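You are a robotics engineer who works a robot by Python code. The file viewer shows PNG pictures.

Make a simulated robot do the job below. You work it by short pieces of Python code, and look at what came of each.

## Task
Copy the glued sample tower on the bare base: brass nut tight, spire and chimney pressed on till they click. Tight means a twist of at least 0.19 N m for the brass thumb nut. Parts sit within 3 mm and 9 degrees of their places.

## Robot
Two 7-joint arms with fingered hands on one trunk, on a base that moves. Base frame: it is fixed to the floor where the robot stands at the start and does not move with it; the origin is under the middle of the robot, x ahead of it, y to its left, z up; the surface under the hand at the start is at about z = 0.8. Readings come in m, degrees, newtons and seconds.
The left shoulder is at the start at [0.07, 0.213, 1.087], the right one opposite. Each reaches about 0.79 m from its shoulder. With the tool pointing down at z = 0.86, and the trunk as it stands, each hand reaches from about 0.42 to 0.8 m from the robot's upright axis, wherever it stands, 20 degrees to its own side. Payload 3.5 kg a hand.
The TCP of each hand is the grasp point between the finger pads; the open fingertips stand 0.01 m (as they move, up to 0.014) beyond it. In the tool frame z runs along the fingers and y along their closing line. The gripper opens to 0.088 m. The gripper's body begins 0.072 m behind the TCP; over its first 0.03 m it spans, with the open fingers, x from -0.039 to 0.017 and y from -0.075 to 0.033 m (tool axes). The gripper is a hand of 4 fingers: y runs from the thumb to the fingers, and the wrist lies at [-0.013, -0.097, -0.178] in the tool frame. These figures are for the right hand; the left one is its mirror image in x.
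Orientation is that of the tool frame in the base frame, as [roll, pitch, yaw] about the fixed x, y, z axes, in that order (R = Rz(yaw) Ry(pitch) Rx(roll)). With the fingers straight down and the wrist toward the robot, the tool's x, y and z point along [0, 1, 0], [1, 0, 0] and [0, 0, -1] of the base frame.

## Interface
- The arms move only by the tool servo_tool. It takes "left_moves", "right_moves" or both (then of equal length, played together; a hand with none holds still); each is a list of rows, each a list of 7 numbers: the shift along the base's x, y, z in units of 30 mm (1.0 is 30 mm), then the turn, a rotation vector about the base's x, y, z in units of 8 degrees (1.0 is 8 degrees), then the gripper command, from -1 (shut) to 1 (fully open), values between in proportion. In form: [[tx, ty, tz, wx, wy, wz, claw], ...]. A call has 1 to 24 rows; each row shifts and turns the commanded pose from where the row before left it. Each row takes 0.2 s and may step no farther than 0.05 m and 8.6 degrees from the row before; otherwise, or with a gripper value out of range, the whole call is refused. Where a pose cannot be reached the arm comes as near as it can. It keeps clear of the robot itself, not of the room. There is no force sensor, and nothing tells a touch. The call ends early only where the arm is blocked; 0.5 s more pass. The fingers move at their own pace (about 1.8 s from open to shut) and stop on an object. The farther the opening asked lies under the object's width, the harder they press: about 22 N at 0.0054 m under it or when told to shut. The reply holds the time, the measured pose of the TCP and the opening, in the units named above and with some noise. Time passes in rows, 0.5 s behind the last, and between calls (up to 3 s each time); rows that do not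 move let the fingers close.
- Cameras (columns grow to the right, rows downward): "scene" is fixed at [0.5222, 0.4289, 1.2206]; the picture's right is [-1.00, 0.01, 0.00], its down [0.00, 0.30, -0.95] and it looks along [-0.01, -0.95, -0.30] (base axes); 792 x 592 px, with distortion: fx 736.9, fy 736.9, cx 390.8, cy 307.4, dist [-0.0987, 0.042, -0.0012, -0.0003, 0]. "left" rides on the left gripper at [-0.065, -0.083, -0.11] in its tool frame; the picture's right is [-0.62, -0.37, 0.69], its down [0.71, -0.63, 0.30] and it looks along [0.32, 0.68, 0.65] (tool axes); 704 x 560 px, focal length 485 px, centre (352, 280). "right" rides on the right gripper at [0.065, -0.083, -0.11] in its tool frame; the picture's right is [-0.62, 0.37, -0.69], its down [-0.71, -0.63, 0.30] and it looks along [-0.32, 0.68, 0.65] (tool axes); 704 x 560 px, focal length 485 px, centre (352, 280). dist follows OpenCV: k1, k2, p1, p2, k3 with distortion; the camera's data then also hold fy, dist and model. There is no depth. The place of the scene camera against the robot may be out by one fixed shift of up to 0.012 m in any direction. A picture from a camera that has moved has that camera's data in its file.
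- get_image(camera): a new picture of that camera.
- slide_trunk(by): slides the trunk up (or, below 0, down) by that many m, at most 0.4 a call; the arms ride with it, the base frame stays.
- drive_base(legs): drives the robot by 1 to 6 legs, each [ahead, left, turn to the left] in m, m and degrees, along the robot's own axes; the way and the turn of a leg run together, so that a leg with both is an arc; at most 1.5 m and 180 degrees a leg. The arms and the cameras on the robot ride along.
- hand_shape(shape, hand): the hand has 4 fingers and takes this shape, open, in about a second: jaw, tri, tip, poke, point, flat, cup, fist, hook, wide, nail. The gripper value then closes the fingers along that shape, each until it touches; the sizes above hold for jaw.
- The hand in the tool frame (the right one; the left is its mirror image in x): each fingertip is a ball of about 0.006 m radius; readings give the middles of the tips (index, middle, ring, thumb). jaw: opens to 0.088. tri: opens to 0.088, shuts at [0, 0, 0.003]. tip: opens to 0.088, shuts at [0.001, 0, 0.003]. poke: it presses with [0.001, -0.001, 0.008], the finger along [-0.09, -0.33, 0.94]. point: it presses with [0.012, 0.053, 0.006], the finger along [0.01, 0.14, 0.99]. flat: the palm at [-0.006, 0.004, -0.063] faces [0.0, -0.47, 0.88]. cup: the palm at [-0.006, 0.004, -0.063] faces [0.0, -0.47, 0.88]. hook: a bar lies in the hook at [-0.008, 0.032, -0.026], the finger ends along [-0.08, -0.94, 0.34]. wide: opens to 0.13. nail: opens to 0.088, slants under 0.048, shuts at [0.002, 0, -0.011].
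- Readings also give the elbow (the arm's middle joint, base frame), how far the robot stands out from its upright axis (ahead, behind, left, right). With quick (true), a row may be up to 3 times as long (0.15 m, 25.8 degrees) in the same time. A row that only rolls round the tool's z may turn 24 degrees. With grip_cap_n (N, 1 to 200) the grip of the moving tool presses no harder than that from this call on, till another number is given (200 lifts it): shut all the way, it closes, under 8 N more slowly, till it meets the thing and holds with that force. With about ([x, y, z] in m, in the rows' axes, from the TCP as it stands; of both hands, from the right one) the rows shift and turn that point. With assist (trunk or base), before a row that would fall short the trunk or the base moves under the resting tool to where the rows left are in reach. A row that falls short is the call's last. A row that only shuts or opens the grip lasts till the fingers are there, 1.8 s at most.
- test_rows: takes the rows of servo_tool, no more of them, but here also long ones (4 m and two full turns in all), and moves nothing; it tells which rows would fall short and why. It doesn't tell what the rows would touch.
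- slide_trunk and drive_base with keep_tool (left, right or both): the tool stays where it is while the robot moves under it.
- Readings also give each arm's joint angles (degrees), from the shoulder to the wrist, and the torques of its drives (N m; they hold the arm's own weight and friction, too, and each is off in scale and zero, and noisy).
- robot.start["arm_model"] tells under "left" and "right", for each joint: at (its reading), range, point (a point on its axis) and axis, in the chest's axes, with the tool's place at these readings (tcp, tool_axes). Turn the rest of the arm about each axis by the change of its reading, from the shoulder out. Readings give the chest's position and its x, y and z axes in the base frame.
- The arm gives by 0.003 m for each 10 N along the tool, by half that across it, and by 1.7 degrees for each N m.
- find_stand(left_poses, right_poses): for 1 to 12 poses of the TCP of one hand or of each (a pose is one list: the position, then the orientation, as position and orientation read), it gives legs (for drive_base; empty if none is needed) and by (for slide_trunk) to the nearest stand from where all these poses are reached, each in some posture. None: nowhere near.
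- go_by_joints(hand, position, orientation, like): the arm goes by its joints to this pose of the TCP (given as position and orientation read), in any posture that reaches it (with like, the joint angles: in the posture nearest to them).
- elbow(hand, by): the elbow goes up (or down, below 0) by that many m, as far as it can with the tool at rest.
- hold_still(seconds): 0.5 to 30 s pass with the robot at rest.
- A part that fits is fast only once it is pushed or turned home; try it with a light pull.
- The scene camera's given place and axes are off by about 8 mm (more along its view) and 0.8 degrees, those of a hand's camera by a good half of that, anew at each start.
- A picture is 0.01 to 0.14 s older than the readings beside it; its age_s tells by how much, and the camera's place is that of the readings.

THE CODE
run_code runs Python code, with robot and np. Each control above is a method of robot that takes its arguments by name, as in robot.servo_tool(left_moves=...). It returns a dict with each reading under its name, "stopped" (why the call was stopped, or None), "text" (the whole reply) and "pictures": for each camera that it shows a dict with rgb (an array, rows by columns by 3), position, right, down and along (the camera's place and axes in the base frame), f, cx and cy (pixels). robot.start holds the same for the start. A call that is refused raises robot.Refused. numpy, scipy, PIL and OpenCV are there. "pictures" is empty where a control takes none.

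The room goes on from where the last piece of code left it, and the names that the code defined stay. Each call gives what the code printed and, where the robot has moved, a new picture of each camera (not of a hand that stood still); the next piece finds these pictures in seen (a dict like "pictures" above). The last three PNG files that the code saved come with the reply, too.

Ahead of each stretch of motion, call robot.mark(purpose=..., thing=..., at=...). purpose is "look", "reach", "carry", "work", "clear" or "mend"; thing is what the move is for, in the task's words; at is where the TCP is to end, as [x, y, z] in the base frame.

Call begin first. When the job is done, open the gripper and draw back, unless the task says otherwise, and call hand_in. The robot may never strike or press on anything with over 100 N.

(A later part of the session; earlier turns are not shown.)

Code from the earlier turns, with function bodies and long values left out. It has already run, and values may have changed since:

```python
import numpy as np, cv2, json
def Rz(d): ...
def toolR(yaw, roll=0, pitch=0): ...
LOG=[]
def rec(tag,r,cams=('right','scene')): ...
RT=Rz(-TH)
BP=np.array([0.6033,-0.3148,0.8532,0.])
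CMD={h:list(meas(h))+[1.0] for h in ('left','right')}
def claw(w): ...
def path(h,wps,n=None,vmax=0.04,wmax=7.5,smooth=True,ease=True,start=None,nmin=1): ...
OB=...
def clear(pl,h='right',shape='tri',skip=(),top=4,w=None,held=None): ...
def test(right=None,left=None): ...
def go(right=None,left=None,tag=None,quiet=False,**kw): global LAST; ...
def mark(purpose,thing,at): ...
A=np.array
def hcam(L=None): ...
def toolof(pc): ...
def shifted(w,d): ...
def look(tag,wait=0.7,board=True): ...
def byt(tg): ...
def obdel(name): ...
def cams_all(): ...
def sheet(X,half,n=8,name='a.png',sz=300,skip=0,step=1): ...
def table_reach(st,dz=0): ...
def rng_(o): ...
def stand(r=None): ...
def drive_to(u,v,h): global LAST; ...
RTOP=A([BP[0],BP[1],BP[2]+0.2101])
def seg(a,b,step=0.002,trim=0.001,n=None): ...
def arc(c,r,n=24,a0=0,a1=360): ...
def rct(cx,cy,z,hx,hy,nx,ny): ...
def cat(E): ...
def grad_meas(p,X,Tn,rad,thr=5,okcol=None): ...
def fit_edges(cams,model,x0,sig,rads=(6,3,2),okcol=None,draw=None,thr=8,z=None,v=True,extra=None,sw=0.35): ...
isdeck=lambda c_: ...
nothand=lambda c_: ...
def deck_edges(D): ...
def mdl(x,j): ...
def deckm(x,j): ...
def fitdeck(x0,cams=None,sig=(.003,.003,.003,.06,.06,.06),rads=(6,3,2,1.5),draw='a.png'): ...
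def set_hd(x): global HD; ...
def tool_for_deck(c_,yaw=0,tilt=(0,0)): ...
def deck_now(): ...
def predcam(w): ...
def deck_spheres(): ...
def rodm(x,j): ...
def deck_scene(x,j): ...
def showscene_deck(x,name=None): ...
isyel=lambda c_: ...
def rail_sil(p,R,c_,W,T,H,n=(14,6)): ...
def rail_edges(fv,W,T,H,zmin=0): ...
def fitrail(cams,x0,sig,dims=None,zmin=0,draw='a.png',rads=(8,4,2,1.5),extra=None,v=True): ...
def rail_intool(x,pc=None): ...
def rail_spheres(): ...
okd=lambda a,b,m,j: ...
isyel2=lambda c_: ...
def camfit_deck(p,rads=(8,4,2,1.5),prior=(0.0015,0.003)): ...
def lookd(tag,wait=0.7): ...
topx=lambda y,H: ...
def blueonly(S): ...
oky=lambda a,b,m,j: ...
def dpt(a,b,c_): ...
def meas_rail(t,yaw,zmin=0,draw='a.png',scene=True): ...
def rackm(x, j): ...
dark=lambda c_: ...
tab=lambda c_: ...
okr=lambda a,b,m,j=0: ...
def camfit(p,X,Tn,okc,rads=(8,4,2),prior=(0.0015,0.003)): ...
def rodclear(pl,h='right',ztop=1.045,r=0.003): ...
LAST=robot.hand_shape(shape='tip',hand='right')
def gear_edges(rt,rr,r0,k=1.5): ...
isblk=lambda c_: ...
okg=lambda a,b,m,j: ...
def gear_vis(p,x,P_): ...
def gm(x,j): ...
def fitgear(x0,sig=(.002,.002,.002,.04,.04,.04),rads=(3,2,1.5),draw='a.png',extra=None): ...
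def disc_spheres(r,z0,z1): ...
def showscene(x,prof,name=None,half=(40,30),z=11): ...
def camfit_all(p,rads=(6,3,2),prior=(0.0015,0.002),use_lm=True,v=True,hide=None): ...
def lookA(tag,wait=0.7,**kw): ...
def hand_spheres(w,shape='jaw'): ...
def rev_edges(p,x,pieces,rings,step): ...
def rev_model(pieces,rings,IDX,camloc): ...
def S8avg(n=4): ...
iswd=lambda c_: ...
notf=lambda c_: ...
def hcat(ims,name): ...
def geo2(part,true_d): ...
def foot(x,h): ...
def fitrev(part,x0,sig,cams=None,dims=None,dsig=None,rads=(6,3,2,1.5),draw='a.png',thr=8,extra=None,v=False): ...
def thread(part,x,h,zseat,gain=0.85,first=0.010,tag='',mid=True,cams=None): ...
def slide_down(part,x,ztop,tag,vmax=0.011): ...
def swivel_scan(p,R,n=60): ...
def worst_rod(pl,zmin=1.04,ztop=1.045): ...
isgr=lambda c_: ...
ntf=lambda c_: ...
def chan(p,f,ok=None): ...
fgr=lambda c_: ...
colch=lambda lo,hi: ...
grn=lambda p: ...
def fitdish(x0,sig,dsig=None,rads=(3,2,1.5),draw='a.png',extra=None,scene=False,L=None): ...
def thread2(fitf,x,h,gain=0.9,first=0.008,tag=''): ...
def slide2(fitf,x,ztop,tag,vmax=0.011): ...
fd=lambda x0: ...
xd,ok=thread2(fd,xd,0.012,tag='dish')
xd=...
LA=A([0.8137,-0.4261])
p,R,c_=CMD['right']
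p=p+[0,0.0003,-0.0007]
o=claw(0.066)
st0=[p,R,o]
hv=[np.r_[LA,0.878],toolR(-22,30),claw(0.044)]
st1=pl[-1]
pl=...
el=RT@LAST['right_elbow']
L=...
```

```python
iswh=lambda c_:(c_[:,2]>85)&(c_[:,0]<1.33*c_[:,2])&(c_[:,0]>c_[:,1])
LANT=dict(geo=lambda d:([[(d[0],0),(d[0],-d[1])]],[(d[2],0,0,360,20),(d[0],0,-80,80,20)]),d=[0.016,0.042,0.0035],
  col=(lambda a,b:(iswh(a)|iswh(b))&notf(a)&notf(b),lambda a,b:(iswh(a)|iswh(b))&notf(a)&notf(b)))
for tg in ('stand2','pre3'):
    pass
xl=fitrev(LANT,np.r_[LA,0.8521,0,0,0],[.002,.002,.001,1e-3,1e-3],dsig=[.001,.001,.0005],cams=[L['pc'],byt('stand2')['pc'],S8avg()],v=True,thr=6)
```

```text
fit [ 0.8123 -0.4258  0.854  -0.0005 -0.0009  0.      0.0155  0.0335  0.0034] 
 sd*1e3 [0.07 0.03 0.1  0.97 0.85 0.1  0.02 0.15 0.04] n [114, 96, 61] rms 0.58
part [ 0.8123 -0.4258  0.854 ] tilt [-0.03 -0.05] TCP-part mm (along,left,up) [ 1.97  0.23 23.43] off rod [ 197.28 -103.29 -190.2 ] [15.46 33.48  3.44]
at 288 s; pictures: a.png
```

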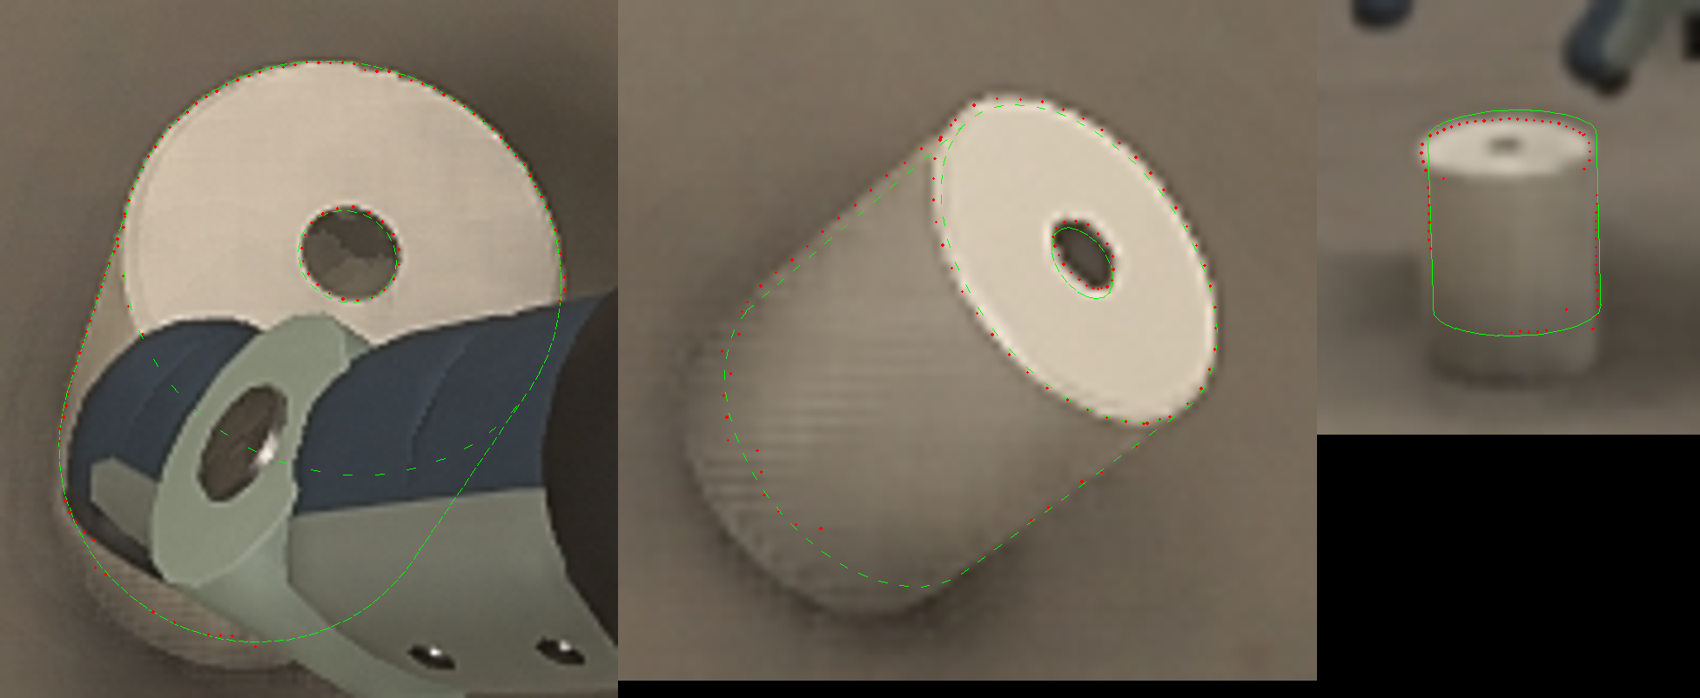

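```python
brt=lambda a,b:(np.maximum(a[:,2],b[:,2])>125)&notf(a)&notf(b)
LANT=dict(geo=lambda d:([],[(d[2],0,0,360,24),(d[0],0,0,360,70)]),geoS=lambda d:([[(d[0],0),(d[0],-0.0002)]],[]),d=[0.0157,0.042,0.0035],col=(brt,brt))
for tg in ('stand2','stand3'):
    x_=fitrev(LANT,np.r_[LA,0.8521,0,0,0],[.002,.002,.002,1e-3,1e-3],dsig=[.001,1e-5,.0005],cams=[byt(tg)['pc'],S8avg()],draw=None)
xl=fitrev(LANT,np.r_[LA,0.8521,0,0,0],[.002,.002,.002,1e-3,1e-3],cams=[L['pc']],v=True)
```

```text
part [ 0.8147 -0.4251  0.8521] tilt [-0.02  0.  ] TCP-part mm (along,left,up) [ 0.03 -1.37 25.38] off rod [ 199.68 -102.53 -192.15] [16.01 42.    3.27]
part [ 0.8135 -0.4253  0.8519] tilt [-0.02  0.04] TCP-part mm (along,left,up) [ 0.98 -0.71 25.55] off rod [ 198.54 -102.79 -192.32] [16.05 42.    3.16]
fit [ 0.8134 -0.4263  0.8517  0.0005  0.0001  0.    ] 
 sd*1e3 [0.19 0.06 0.31 1.   0.99 0.1 ] n [63] rms 0.43
part [ 0.8134 -0.4263  0.8517] tilt [0.03 0.01] TCP-part mm (along,left,up) [ 0.67  0.24 25.74] off rod [ 198.48 -103.79 -192.51]
at 288 s; pictures: a.png
```

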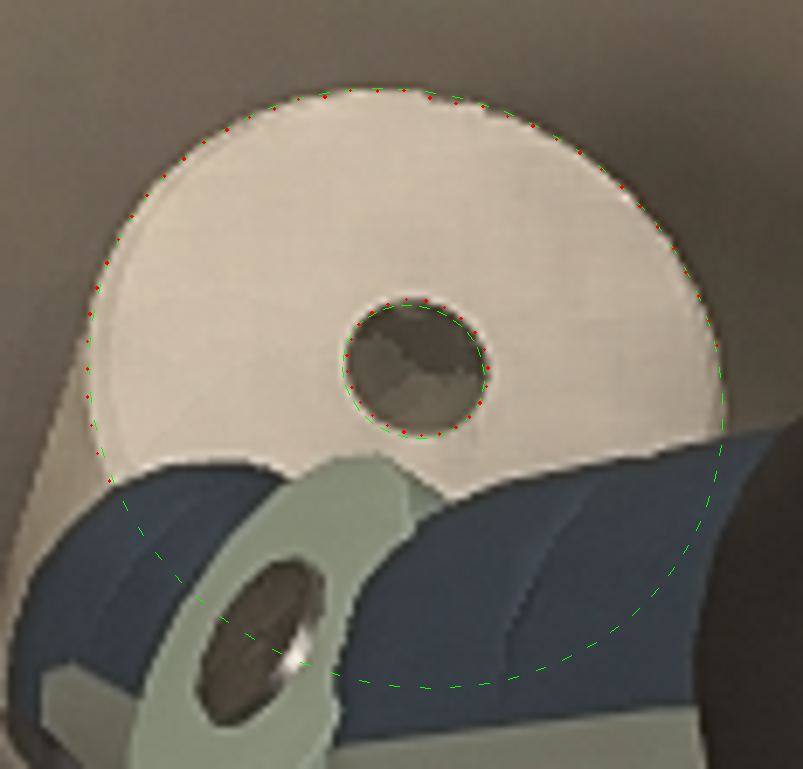

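```python
LANT['geo']=lambda d:([],[(d[2],0,0,360,24),(d[0],-0.0006,0,360,70)]); LANT['d']=[0.0159,0.042,0.0035]
xl=fitrev(LANT,xl,[.002,.002,.002,1e-3,1e-3],cams=[L['pc']],v=True,draw=None)
g=xl[:3]+Rz(-22)@A([0.0002,-0.0018,-0.0025])
go(path('right',[(g,toolR(-22,30),claw(0.042))],vmax=0.014),quiet=True); L=look('g_lant',board=False); print(LAST['right_fingertips'])
xl=fitrev(LANT,xl,[.002,.002,.002,1e-3,1e-3],cams=[L['pc']],draw=None)
e=Rz(22)@(toolof(L['pc'])[0]-xl[:3])-A([0.0002,-0.0018,-0.0025])
if np.abs(e).max()<0.002:
    w=shifted(CMD['right'],-0.7*Rz(-22)@(e*[1,1,0])); go([w,[w[0],w[1],-1.0]],grip_cap_n=8,quiet=True); L=look('c_lant',board=False); print(LAST['right_fingertips'])
    xl=fitrev(LANT,xl,[.002,.002,.002,.05,.05],cams=[L['pc']],v=True); set_hd(xl)
```

```text
fit [ 0.8139 -0.4265  0.8512  0.0008  0.0001  0.    ] 
 sd*1e3 [0.15 0.05 0.26 0.99 0.99 0.1 ] n [63] rms 0.19
part [ 0.8139 -0.4265  0.8512] tilt [0.04 0.  ] TCP-part mm (along,left,up) [ 0.21  0.28 26.22] off rod [ 198.89 -104.   -192.99] 
[g_lant] pose [ 0.8131 -0.4284  0.8486] [-21.93  30.09  -0.02] nb 0 | est-cmd mm [-0.23 -0.12 -0.15] deg [ 0.07 -0.05  0.06] | rep-est [-0.34 -0.18 -0.22] w 0.0415
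[[0.0005, 0.0256, 0.0041], [-0.0067, -0.0026, -0.0402], [-0.0204, -0.0057, -0.0464], [-0.0002, -0.0277, 0.0018]]
part [ 0.8139 -0.4266  0.8524] tilt [ 0.05 -0.  ] TCP-part mm (along,left,up) [-0.07 -1.96 -3.83] off rod [ 198.97 -104.06 -191.81] 
[c_lant] pose [ 0.8132 -0.4284  0.8486] [-21.93  30.1   -0.04] nb 0 | est-cmd mm [-0.17 -0.07 -0.  ] deg [ 0.08 -0.07  0.05] | rep-est [-0.26 -0.11 -0.  ] w 0.0291
[[-0.0002, 0.0182, 0.0021], [-0.0075, -0.003, -0.0419], [-0.021, -0.0051, -0.0482], [-0.0002, -0.0226, 0.0019]]
fit [ 0.8127 -0.4265  0.8531  0.0046  0.0106  0.    ] 
 sd*1e3 [0.2  0.05 0.31 6.22 6.06 0.1 ] n [60] rms 0.23
part [ 0.8127 -0.4265  0.8531] tilt [0.26 0.61] TCP-part mm (along,left,up) [ 1.2  -1.55 -4.54] off rod [ 197.69 -104.01 -191.1 ]
at 291 s; pictures: scene, right, a.png
```

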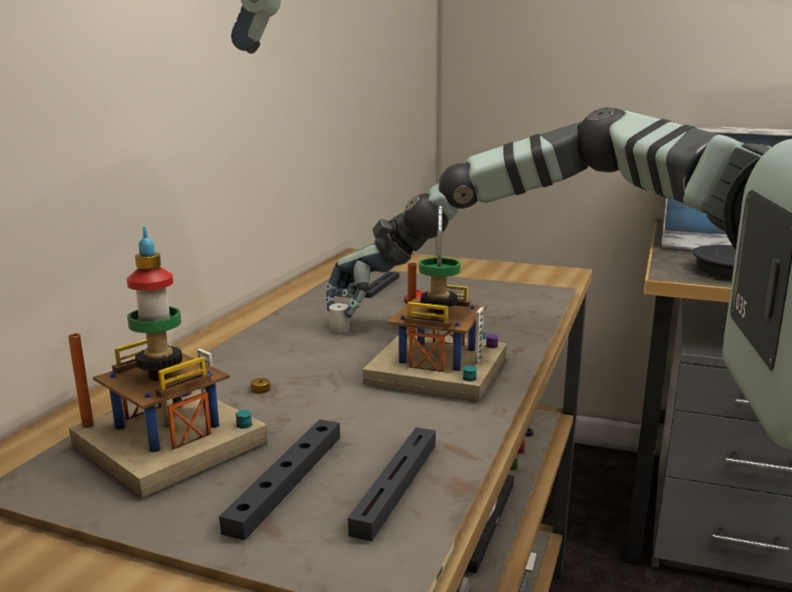

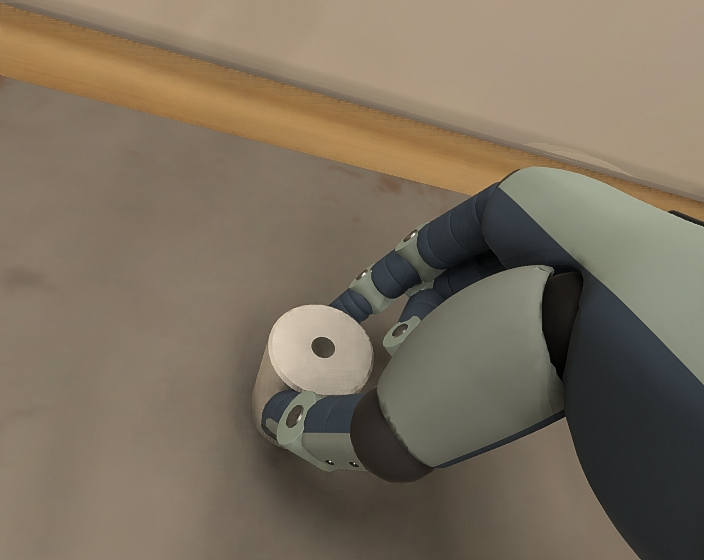

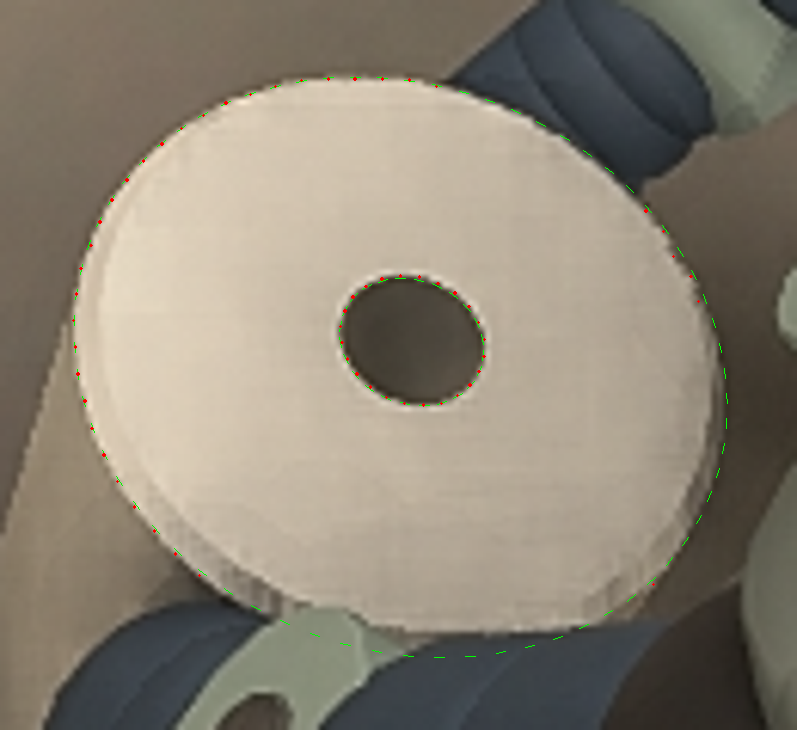

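```python
obdel('lantern'); yq=15
hv=tool_for_deck(RTOP+[0,0,0.0475],yq); w=CMD['right']; st0=shifted(w,[0,0,0.004])
pl=[st0]+path('right',[tool_for_deck([0.80,-0.425,0.93],2),tool_for_deck([0.70,-0.38,1.09],11),tool_for_deck(RTOP+[0.008,-0.006,0.056],yq),hv],start=st0,vmax=0.036)
clear(pl,shape='tip',held=disc_spheres(0.016,-0.042,0),w=0.029,top=4); rodclear(pl)
mark('carry','white lantern',[BP[0],BP[1],0.998]); go(pl,quiet=True); L=lookA('o_lant')
LANT['geoS']=lambda d:([[(0.015,0),(0.016,-0.001),(0.016,-0.041),(0.015,-0.042)]],[])
LANT['col']=(brt,lambda a,b:notf(a)&notf(b))
xl=fitrev(LANT,deck_now(),[.002,.002,.002,.1,.1],cams=[L['pc']],draw=None); foot(xl,0.042)
xl=fitrev(LANT,xl,[.002,.002,.002,.1,.1],v=True); foot(xl,0.042)
```

```text
n 13 ik 0.0 q [161.  78.  59. 118.  74. -11. -17.] clear mm: [('floor', 2, 1, 57), ('rod', 8, 13, 59), ('chimney', 39, 1, 53), ('dishT', 81, 13, 55)]
rod clearance (forearm,hand): [(116, 106), (118, 104), (120, 98), (122, 91), (124, 88), (130, 92), (141, 105), (156, 105), (172, 95), (180, 75), (183, 52), (186, 38), (183, 28)] elbow [ 0.319 -0.569  1.165]
  camfit n deck/board/lm 66 27 1 d mm [-0.94  0.42 -1.13] deg [-0.02  0.03  0.04] deck mm [ 0.18 -0.2 ] deg 0.15
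[o_lant] pose [ 0.6155 -0.3237  1.0877] [-7.31 30.73 -0.01] | est-cmd mm [-0.46  0.4   0.48] deg [-0.02  0.04 -0.37] w 0.0272 q [158.  78.  62. 119.  75. -11. -16.]
part [ 0.6155 -0.3223  1.0914] tilt [-0.3   0.25] TCP-part mm (along,left,up) [ 0.19 -1.42 -3.78] off rod [ 0.53  0.21 47.2 ] 
foot off rod mm [0.75 0.02 5.2 ]
fit [ 0.6156 -0.3223  1.0913 -0.0266 -0.0079  0.2553] 
 sd*1e3 [0.06 0.02 0.07 2.52 5.11 0.1 ] n [70, 93] rms 0.37
part [ 0.6156 -0.3223  1.0913] tilt [-1.52 -0.45] TCP-part mm (along,left,up) [ 0.13 -1.4  -3.67] off rod [ 0.59  0.17 47.09] 
foot off rod mm [1.71 0.5  5.11]
at 294 s; pictures: scene, right, a.png
```

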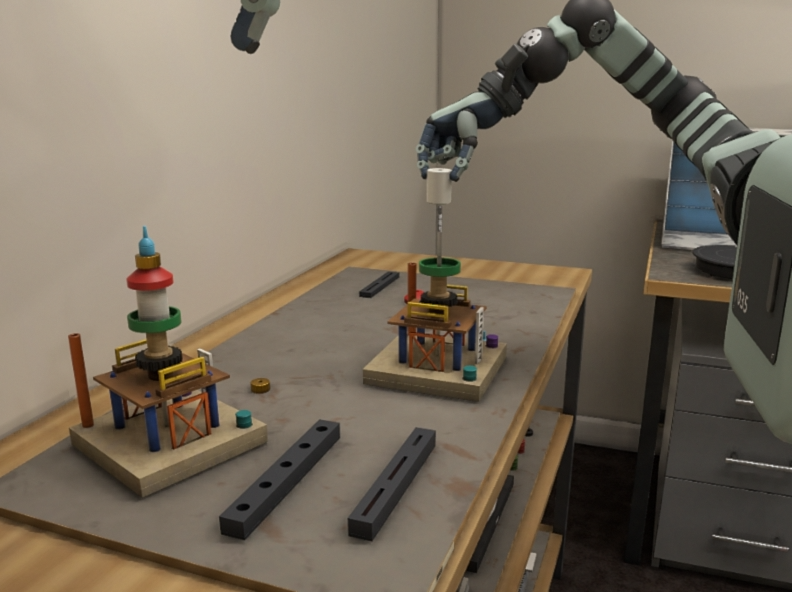

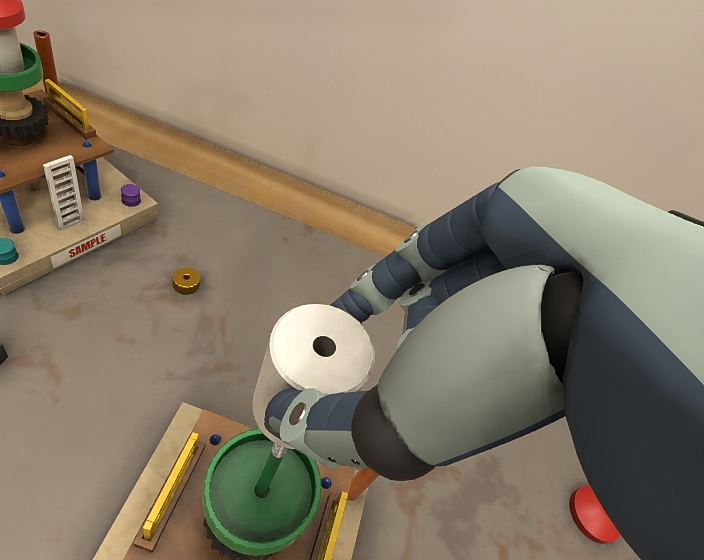

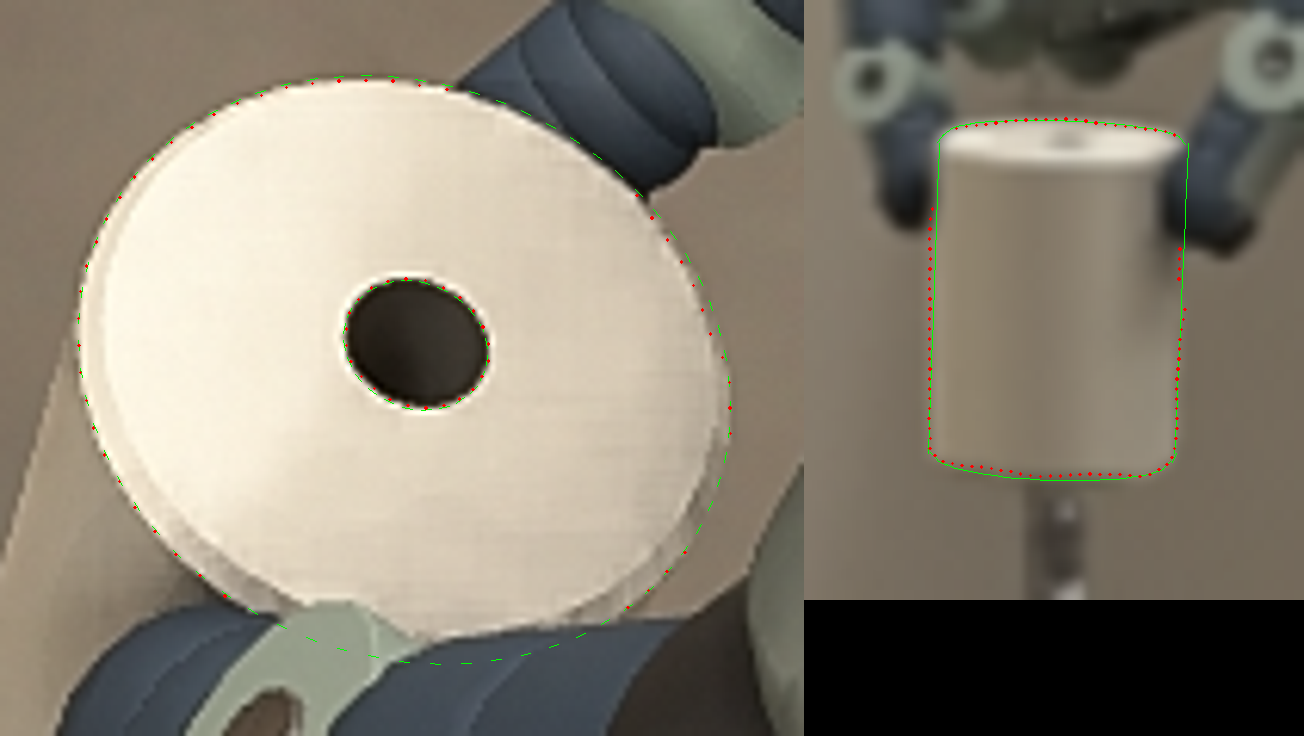

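```python
LANT['geo']=lambda d:([[(0.0149,0),(0.016,-0.001),(0.016,-0.041),(0.015,-0.042)]],[(d[2],0,0,360,24)])
LANT['col']=(lambda a,b:notf(a)&notf(b)&(np.maximum(a[:,2],b[:,2])>100),lambda a,b:notf(a)&notf(b))
fl=lambda x0,draw='a.png':fitrev(LANT,x0,[.002,.002,.002,.1,.1],v=True,draw=draw,rads=(4,2,1.5))
xl=fl(xl); foot(xl,0.042); set_hd(xl)
w=tool_for_deck(RTOP+[0,0,0.044],np.degrees(xl[5]))
go([shifted(w,[0,0,0.001]),w],quiet=True); L=lookA('p_lant'); xl=fl(deck_now(),'b.png'); foot(xl,0.042)
```

```text
fit [ 0.6158 -0.3224  1.0911 -0.0196 -0.0036  0.2553] 
 sd*1e3 [0.06 0.02 0.06 1.75 1.05 0.1 ] n [126, 92] rms 0.2
part [ 0.6158 -0.3224  1.0911] tilt [-1.12 -0.21] TCP-part mm (along,left,up) [-0.1  -1.42 -3.48] off rod [ 0.83  0.16 46.91] 
foot off rod mm [1.65 0.31 4.92]
  camfit n deck/board/lm 68 28 1 d mm [-0.    0.07  0.25] deg [ 0.02  0.02 -0.  ] deck mm [ 0.12 -0.15] deg 0.16
[p_lant] pose [ 0.6139 -0.3236  1.0856] [-7.84 30.63  1.09] | est-cmd mm [-0.69  0.35  0.81] deg [ 0.23 -0.17  0.03] w 0.0272 q [158.  78.  62. 119.  75. -11. -16.]
fit [ 0.6144 -0.3222  1.0888 -0.0037 -0.0051  0.2559] 
 sd*1e3 [0.06 0.02 0.07 1.99 1.11 0.1 ] n [120, 94] rms 0.22
part [ 0.6144 -0.3222  1.0888] tilt [-0.21 -0.29] TCP-part mm (along,left,up) [-0.3  -1.44 -3.27] off rod [-0.55  0.33 44.61] 
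foot off rod mm [-0.4   0.54  2.61]
at 294 s; pictures: scene, a.png, b.png
```

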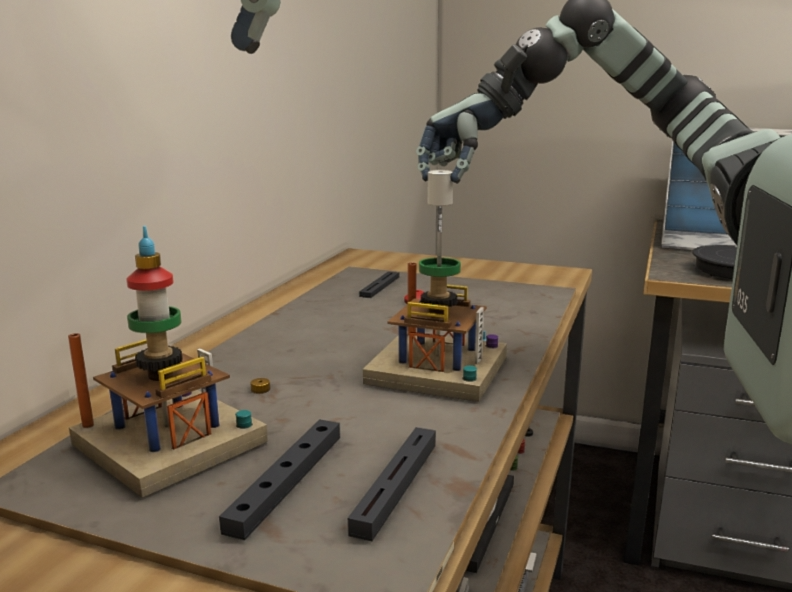

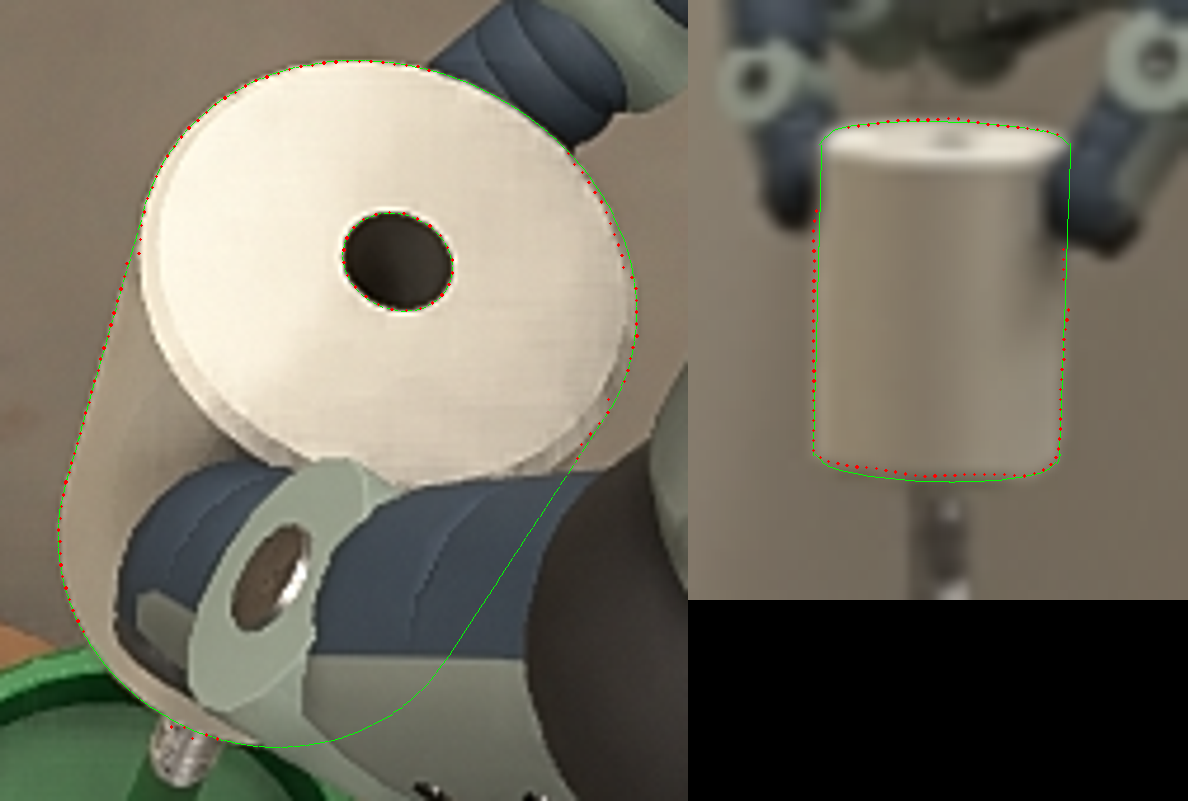

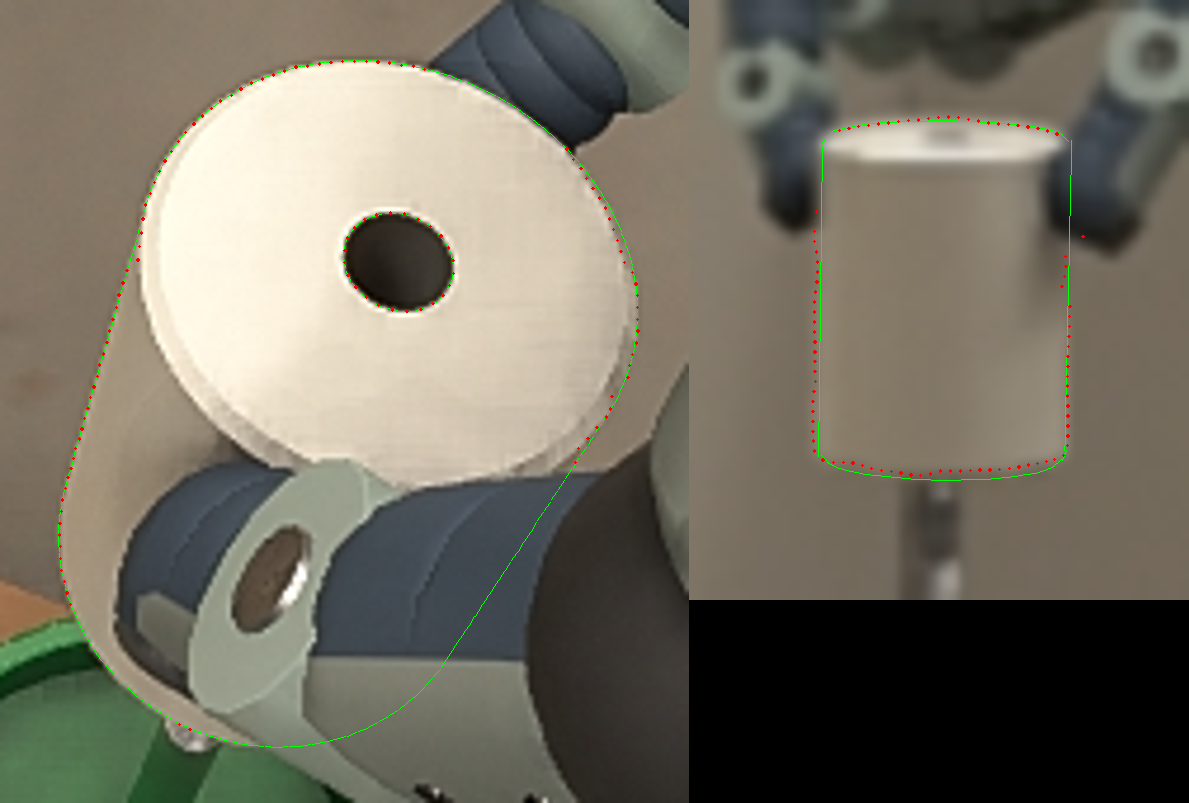

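```python
xl,ok=thread2(lambda x0:fl(x0,None),xl,0.042,gain=0.6,first=0.011,tag='lant')
if ok: xl=slide2(fl,xl,1.0018,'lant')
```

```text
foot off rod mm [-0.4   0.54  2.61]
  camfit n deck/board/lm 70 28 1 d mm [-0.44  0.71 -1.59] deg [-0.02  0.    0.  ] deck mm [ 0.1  -0.14] deg 0.18
[i_lant] pose [ 0.6142 -0.3235  1.0711] [-7.68 30.15  0.89] | est-cmd mm [-0.12  0.22 -0.91] deg [-0.2  -0.32  0.06] w 0.0272 q [157.  79.  61. 120.  74.  -9. -16.]
fit [ 0.6147 -0.3221  1.0743 -0.0081  0.0036  0.257 ] 
 sd*1e3 [0.06 0.02 0.06 2.56 1.14 0.1 ] n [113, 94] rms 0.24
part [ 0.6147 -0.3221  1.0743] tilt [-0.46  0.21] TCP-part mm (along,left,up) [-0.31 -1.48 -3.21] off rod [-0.28  0.46 30.04] 
foot off rod mm [  0.06   0.31 -11.96]
moved in grip deg 0.15 mm -0.05
  camfit n deck/board/lm 64 28 1 d mm [-1.01 -0.01 -1.  ] deg [-0.06  0.04  0.04] deck mm [ 0.11 -0.16] deg 0.09
[d_lant] pose [ 0.615  -0.3243  0.9988] [-8.14 30.36  1.81] | est-cmd mm [ 0.55 -0.4   0.22] deg [0.1 0.3 0. ] w 0.0272 q [151.  86.  56. 126.  67.  -1. -20.]
fit [ 0.6154 -0.3228  1.002   0.0129 -0.0013  0.257 ] 
 sd*1e3 [0.09 0.03 0.1  4.45 5.13 0.1 ] n [68, 43] rms 0.24
part [ 0.6154 -0.3228  1.002 ] tilt [ 0.74 -0.07] TCP-part mm (along,left,up) [-0.22 -1.6  -3.18] off rod [  0.46  -0.26 -42.25]
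at 298 s; pictures: scene, right, a.png
```

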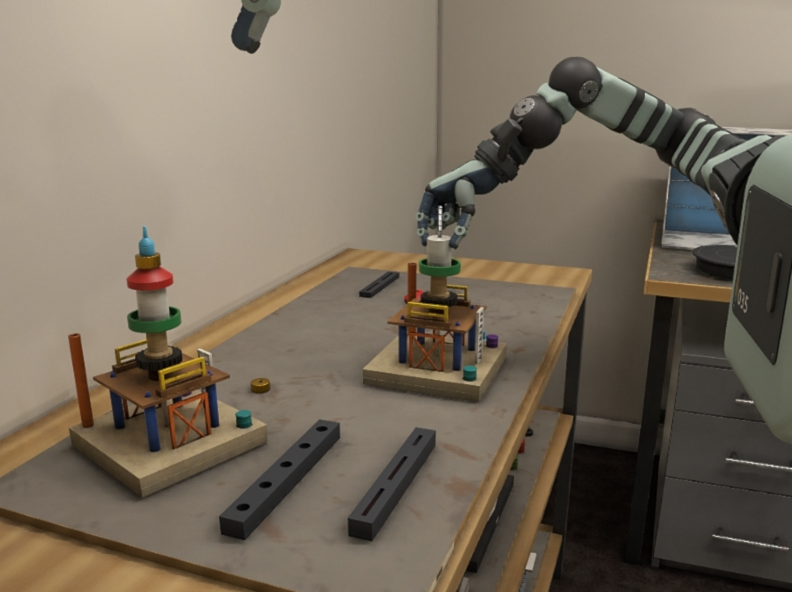

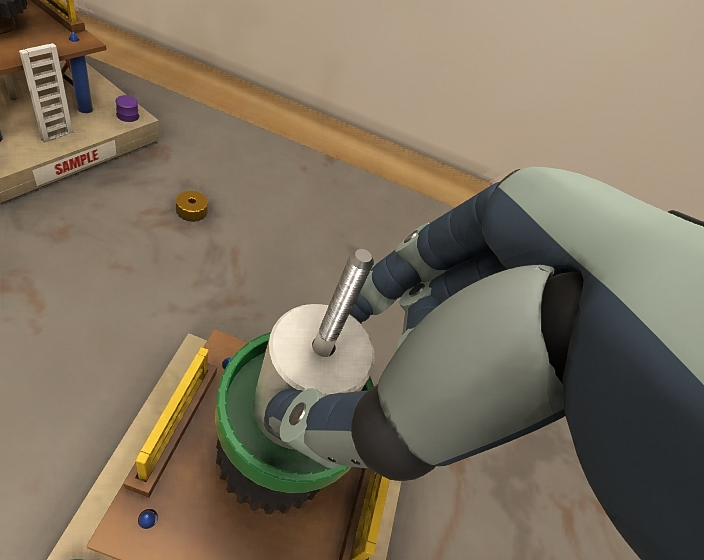

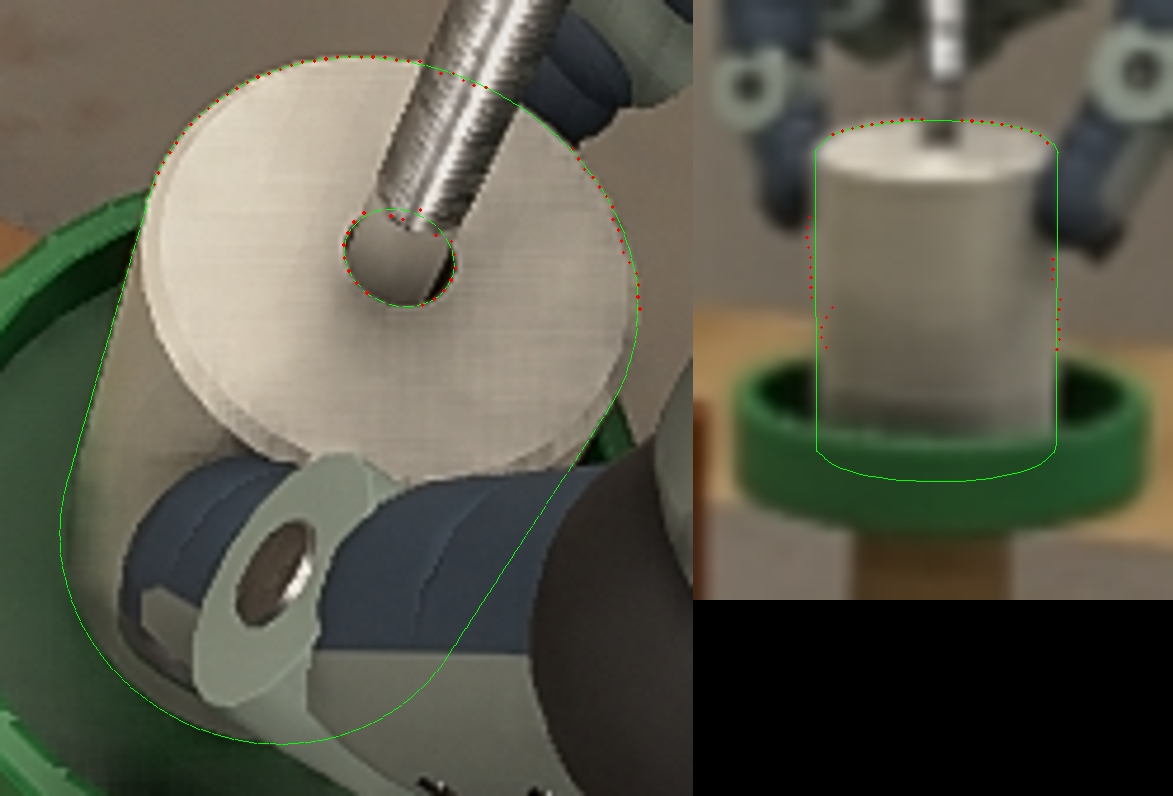

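```python
isred=lambda c_:(c_[:,0]>1.9*c_[:,1])&(c_[:,0]>1.9*c_[:,2])
fred=lambda c_:np.clip(200*(c_[...,0]-c_[...,1])/(c_[...,0]+c_[...,1]+10)*2.2,0,200)
red=lambda p:chan(p,fred)
ROOF=dict(geo=lambda d:([[(d[2],0),(d[0],-d[1]+d[3]),(d[0],-d[1])]],[(d[4],0,0,360,16),(d[0],-d[1]+d[3],-60,60,30)]),d=[0.024,0.02,0.009,0.007,0.0035],
  col=(lambda a,b:(isred(a)|isred(b))&notf(a)&notf(b),lambda a,b:(isred(a)^isred(b))&notf(a)&notf(b)))
RO=A([0.7466,-0.6184])
for tg in ('rel_deck','pre3','g_deck'):
    xr=fitrev(ROOF,np.r_[RO,0.8301,0,0,0],[.003,.003,.002,1e-3,1e-3],dsig=[.002,.002,.003,.002,.0005],cams=[byt(tg)['pc']],rads=(5,3,2,1.5),v=False,extra=lambda y:[(y[2]-y[7]-0.8101)/0.0001])
```

```text
part [ 0.7478 -0.6188  0.83  ] tilt [-0.02  0.01] TCP-part mm (along,left,up) [-173.19  272.72  168.76] off rod [ 132.85 -296.3  -214.18] [23.93 19.94  9.    7.8   3.4 ]
part [ 0.7456 -0.6194  0.8299] tilt [-0.01  0.01] TCP-part mm (along,left,up) [-171.09  273.65  168.89] off rod [ 130.64 -296.92 -214.31] [23.86 19.81  8.81  7.73  3.35]
part [ 0.7456 -0.6186  0.83  ] tilt [-0.  0.] TCP-part mm (along,left,up) [-170.97  272.8   168.8 ] off rod [ 130.64 -296.06 -214.22] [23.84 19.9   8.86  7.87  3.43]
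at 298 s; pictures: a.png
```

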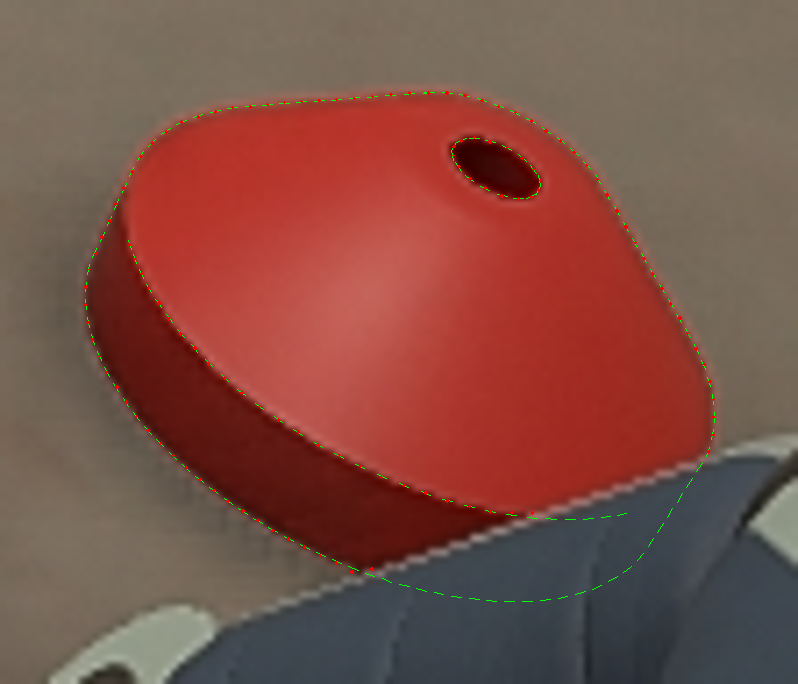

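```python
ROOF['d']=[0.0239,0.0199,0.0089,0.0078,0.0034]; RO=A([0.7463,-0.6189]); OB['lantT']=(BP[0],BP[1],0.016,1.0014)
p,R,c_=CMD['right']; p=p+[0,0,-0.0006]; o=claw(0.044); st0=[p,R,o]
hv=[np.r_[RO,0.858],toolR(-28,0),claw(0.06)]
pl=[[p,R,c_],st0,[p+[0,-0.003,0.007],R,o]]; st1=pl[-1]
pl+=path('right',[(p+[0,-0.016,0.018],None,o),(A([0.622,-0.41,1.02]),toolR(-10,27),claw(0.046)),(A([0.70,-0.55,0.965]),toolR(-22,10),claw(0.055)),(A([0.742,-0.613,0.895]),toolR(-28,1),claw(0.06)),hv],start=st1,vmax=0.04)
clear(pl[2:],shape='tip',top=5); rodclear(pl); test(pl[:24])
mark('clear','white lantern',pl[5][0]); go(pl[:6],quiet=True); rec('rel_lant',LAST); LOG[-1]['pc']=hcam(); el=RT@LAST['right_elbow']; print(el)
if el[1]<-0.42:
    mark('reach','red roof',np.r_[RO,0.82]); go(pl[6:])
    LAST=robot.hand_shape(shape='tri',hand='right'); CMD['right'][2]=1.0; L=look('h_roof',board=False,wait=0.3); print(LAST['right_fingertips'])
    xr=fitrev(ROOF,np.r_[RO,0.8301,0,0,0],[.003,.003,.002,1e-3,1e-3],cams=[L['pc']],rads=(8,4,2,1.5),v=True)
```

```text
n 12 ik 0.1 q [119.  67.  42.  63.  45.   2. -53.] clear mm: [('lantT', 4, 1, 26), ('rod', 16, 1, 15), ('roof', 20, 12, 26), ('dishT', 22, 1, 0), ('spoolT', 37, 1, 0)]
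rod clearance (forearm,hand): [(119, -4), (119, 17), (125, 17), (139, 21), (161, 48), (175, 80), (180, 111), (184, 112), (189, 118), (194, 127), (198, 142), (200, 161), (199, 178), (198, 181)] elbow [ 0.399 -0.536  1.137]
every row is in reach
right fingertips at the last pose, as now bent (base frame): [[0.488, -0.859, 0.855], [0.47, -0.849, 0.907], [0.458, -0.856, 0.914], [0.462, -0.83, 0.857]]
[ 0.2987 -0.587   1.1005]
t303.3 right at [ 0.7485 -0.6186  0.8582] ypr [-27.8   0.1   0.1] err mm [2.2 0.3 0.2] deg [0.14 0.04 0.2 ] w 0.061 
  q [117.4, 68.1, 46.7, 63.4, 47.3, 3.7, -55.6] tq [10.09, -6.99, 5.42, -1.83, -0.77, 0.1, 0.06] elb [ 0.395 -0.541  1.133] chest [ 0.128  -0.1003  1.0896]
[h_roof] pose [ 0.7465 -0.6196  0.8581] [-27.81  -0.07   0.11] nb 0 | est-cmd mm [ 0.24 -0.66  0.05] deg [-0.02  0.13  0.19] | rep-est [ 0.36 -1.    0.08] w 0.0778
[[0.0068, 0.0475, 0.0031], [-0.0083, 0.0439, 0.0031], [-0.021, -0.0061, -0.0468], [-0.0003, -0.0505, 0.0007]]
fit [ 0.7457 -0.6195  0.8312 -0.      0.0005  0.    ] 
 sd*1e3 [0.02 0.04 0.07 0.87 0.85 0.1 ] n [215] rms 0.17
part [ 0.7457 -0.6195  0.8312] tilt [-0.    0.03] TCP-part mm (along,left,up) [ 0.72  0.34 26.88] off rod [ 130.77 -297.01 -213.05]
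at 305 s; pictures: scene, right, a.png
```

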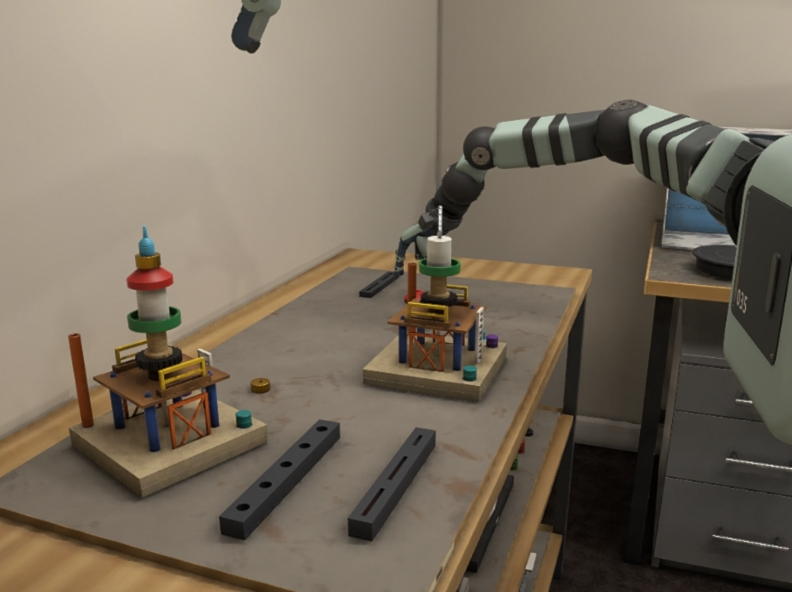

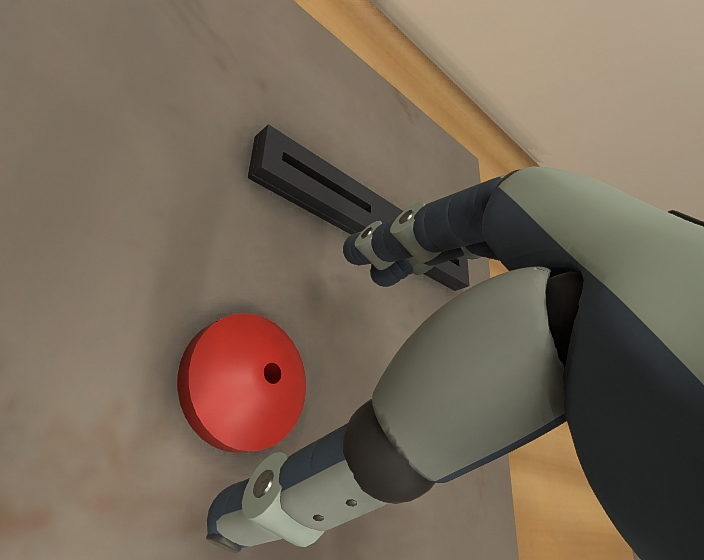

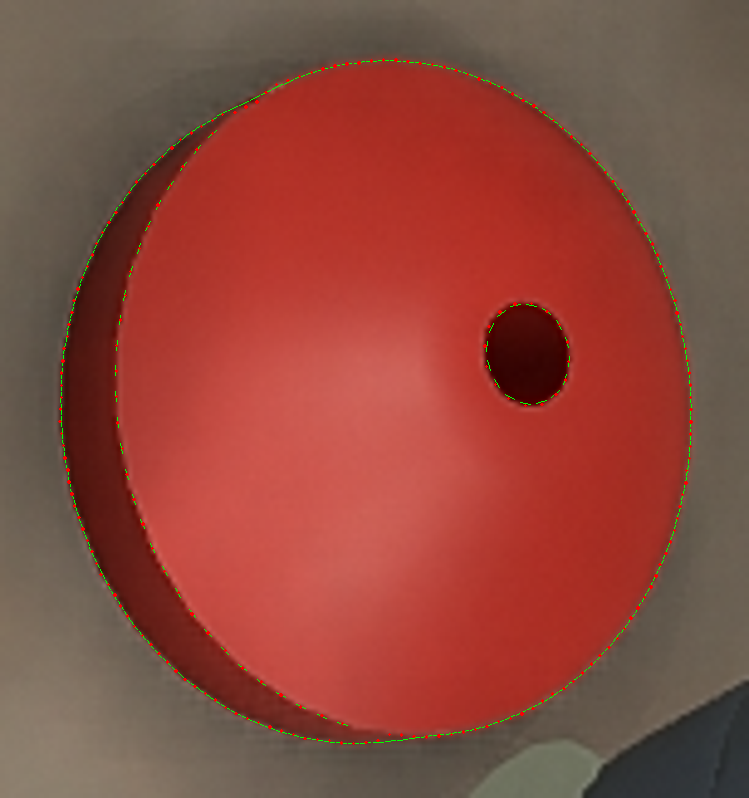

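```python
ROOF['d']=[0.02397,0.02,0.009,0.0079,0.0035]
xr=fitrev(ROOF,xr,[.003,.003,.002,1e-3,1e-3],cams=[L['pc']],rads=(2,1.5),draw=None)
g=xr[:3]+Rz(-28)@A([-0.0004,0,-0.0097]); Rg=toolR(-28,0,-0.8)
pl=path('right',[(g+[0,0,0.016],Rg,claw(0.060)),(g,Rg,claw(0.057))],vmax=0.011); go(pl,quiet=True); L=look('g_roof',board=False); print(LAST['right_fingertips'])
xr=fitrev(ROOF,xr,[.003,.003,.002,1e-3,1e-3],cams=[L['pc']],rads=(6,3,2,1.5))
```

```text
part [ 0.7459 -0.6198  0.8307] tilt [-0.    0.06] TCP-part mm (along,left,up) [ 0.44  0.54 27.38] off rod [ 130.92 -297.32 -213.55] 
[g_roof] pose [ 0.7454 -0.6191  0.8208] [-27.82   0.1   -0.59] nb 0 | est-cmd mm [-0.1   0.56 -0.22] deg [0.19 0.14 0.18] | rep-est [-0.15  0.83 -0.32] w 0.0604
[[0.0065, 0.0374, 0.0025], [-0.0068, 0.0345, 0.0026], [-0.021, -0.0061, -0.0468], [0.0, -0.0371, 0.0029]]
part [ 0.7459 -0.6199  0.8302] tilt [0.03 0.02] TCP-part mm (along,left,up) [-0.8   0.47 -9.41] off rod [ 130.95 -297.36 -214.06]
at 308 s; pictures: scene, right, a.png
```

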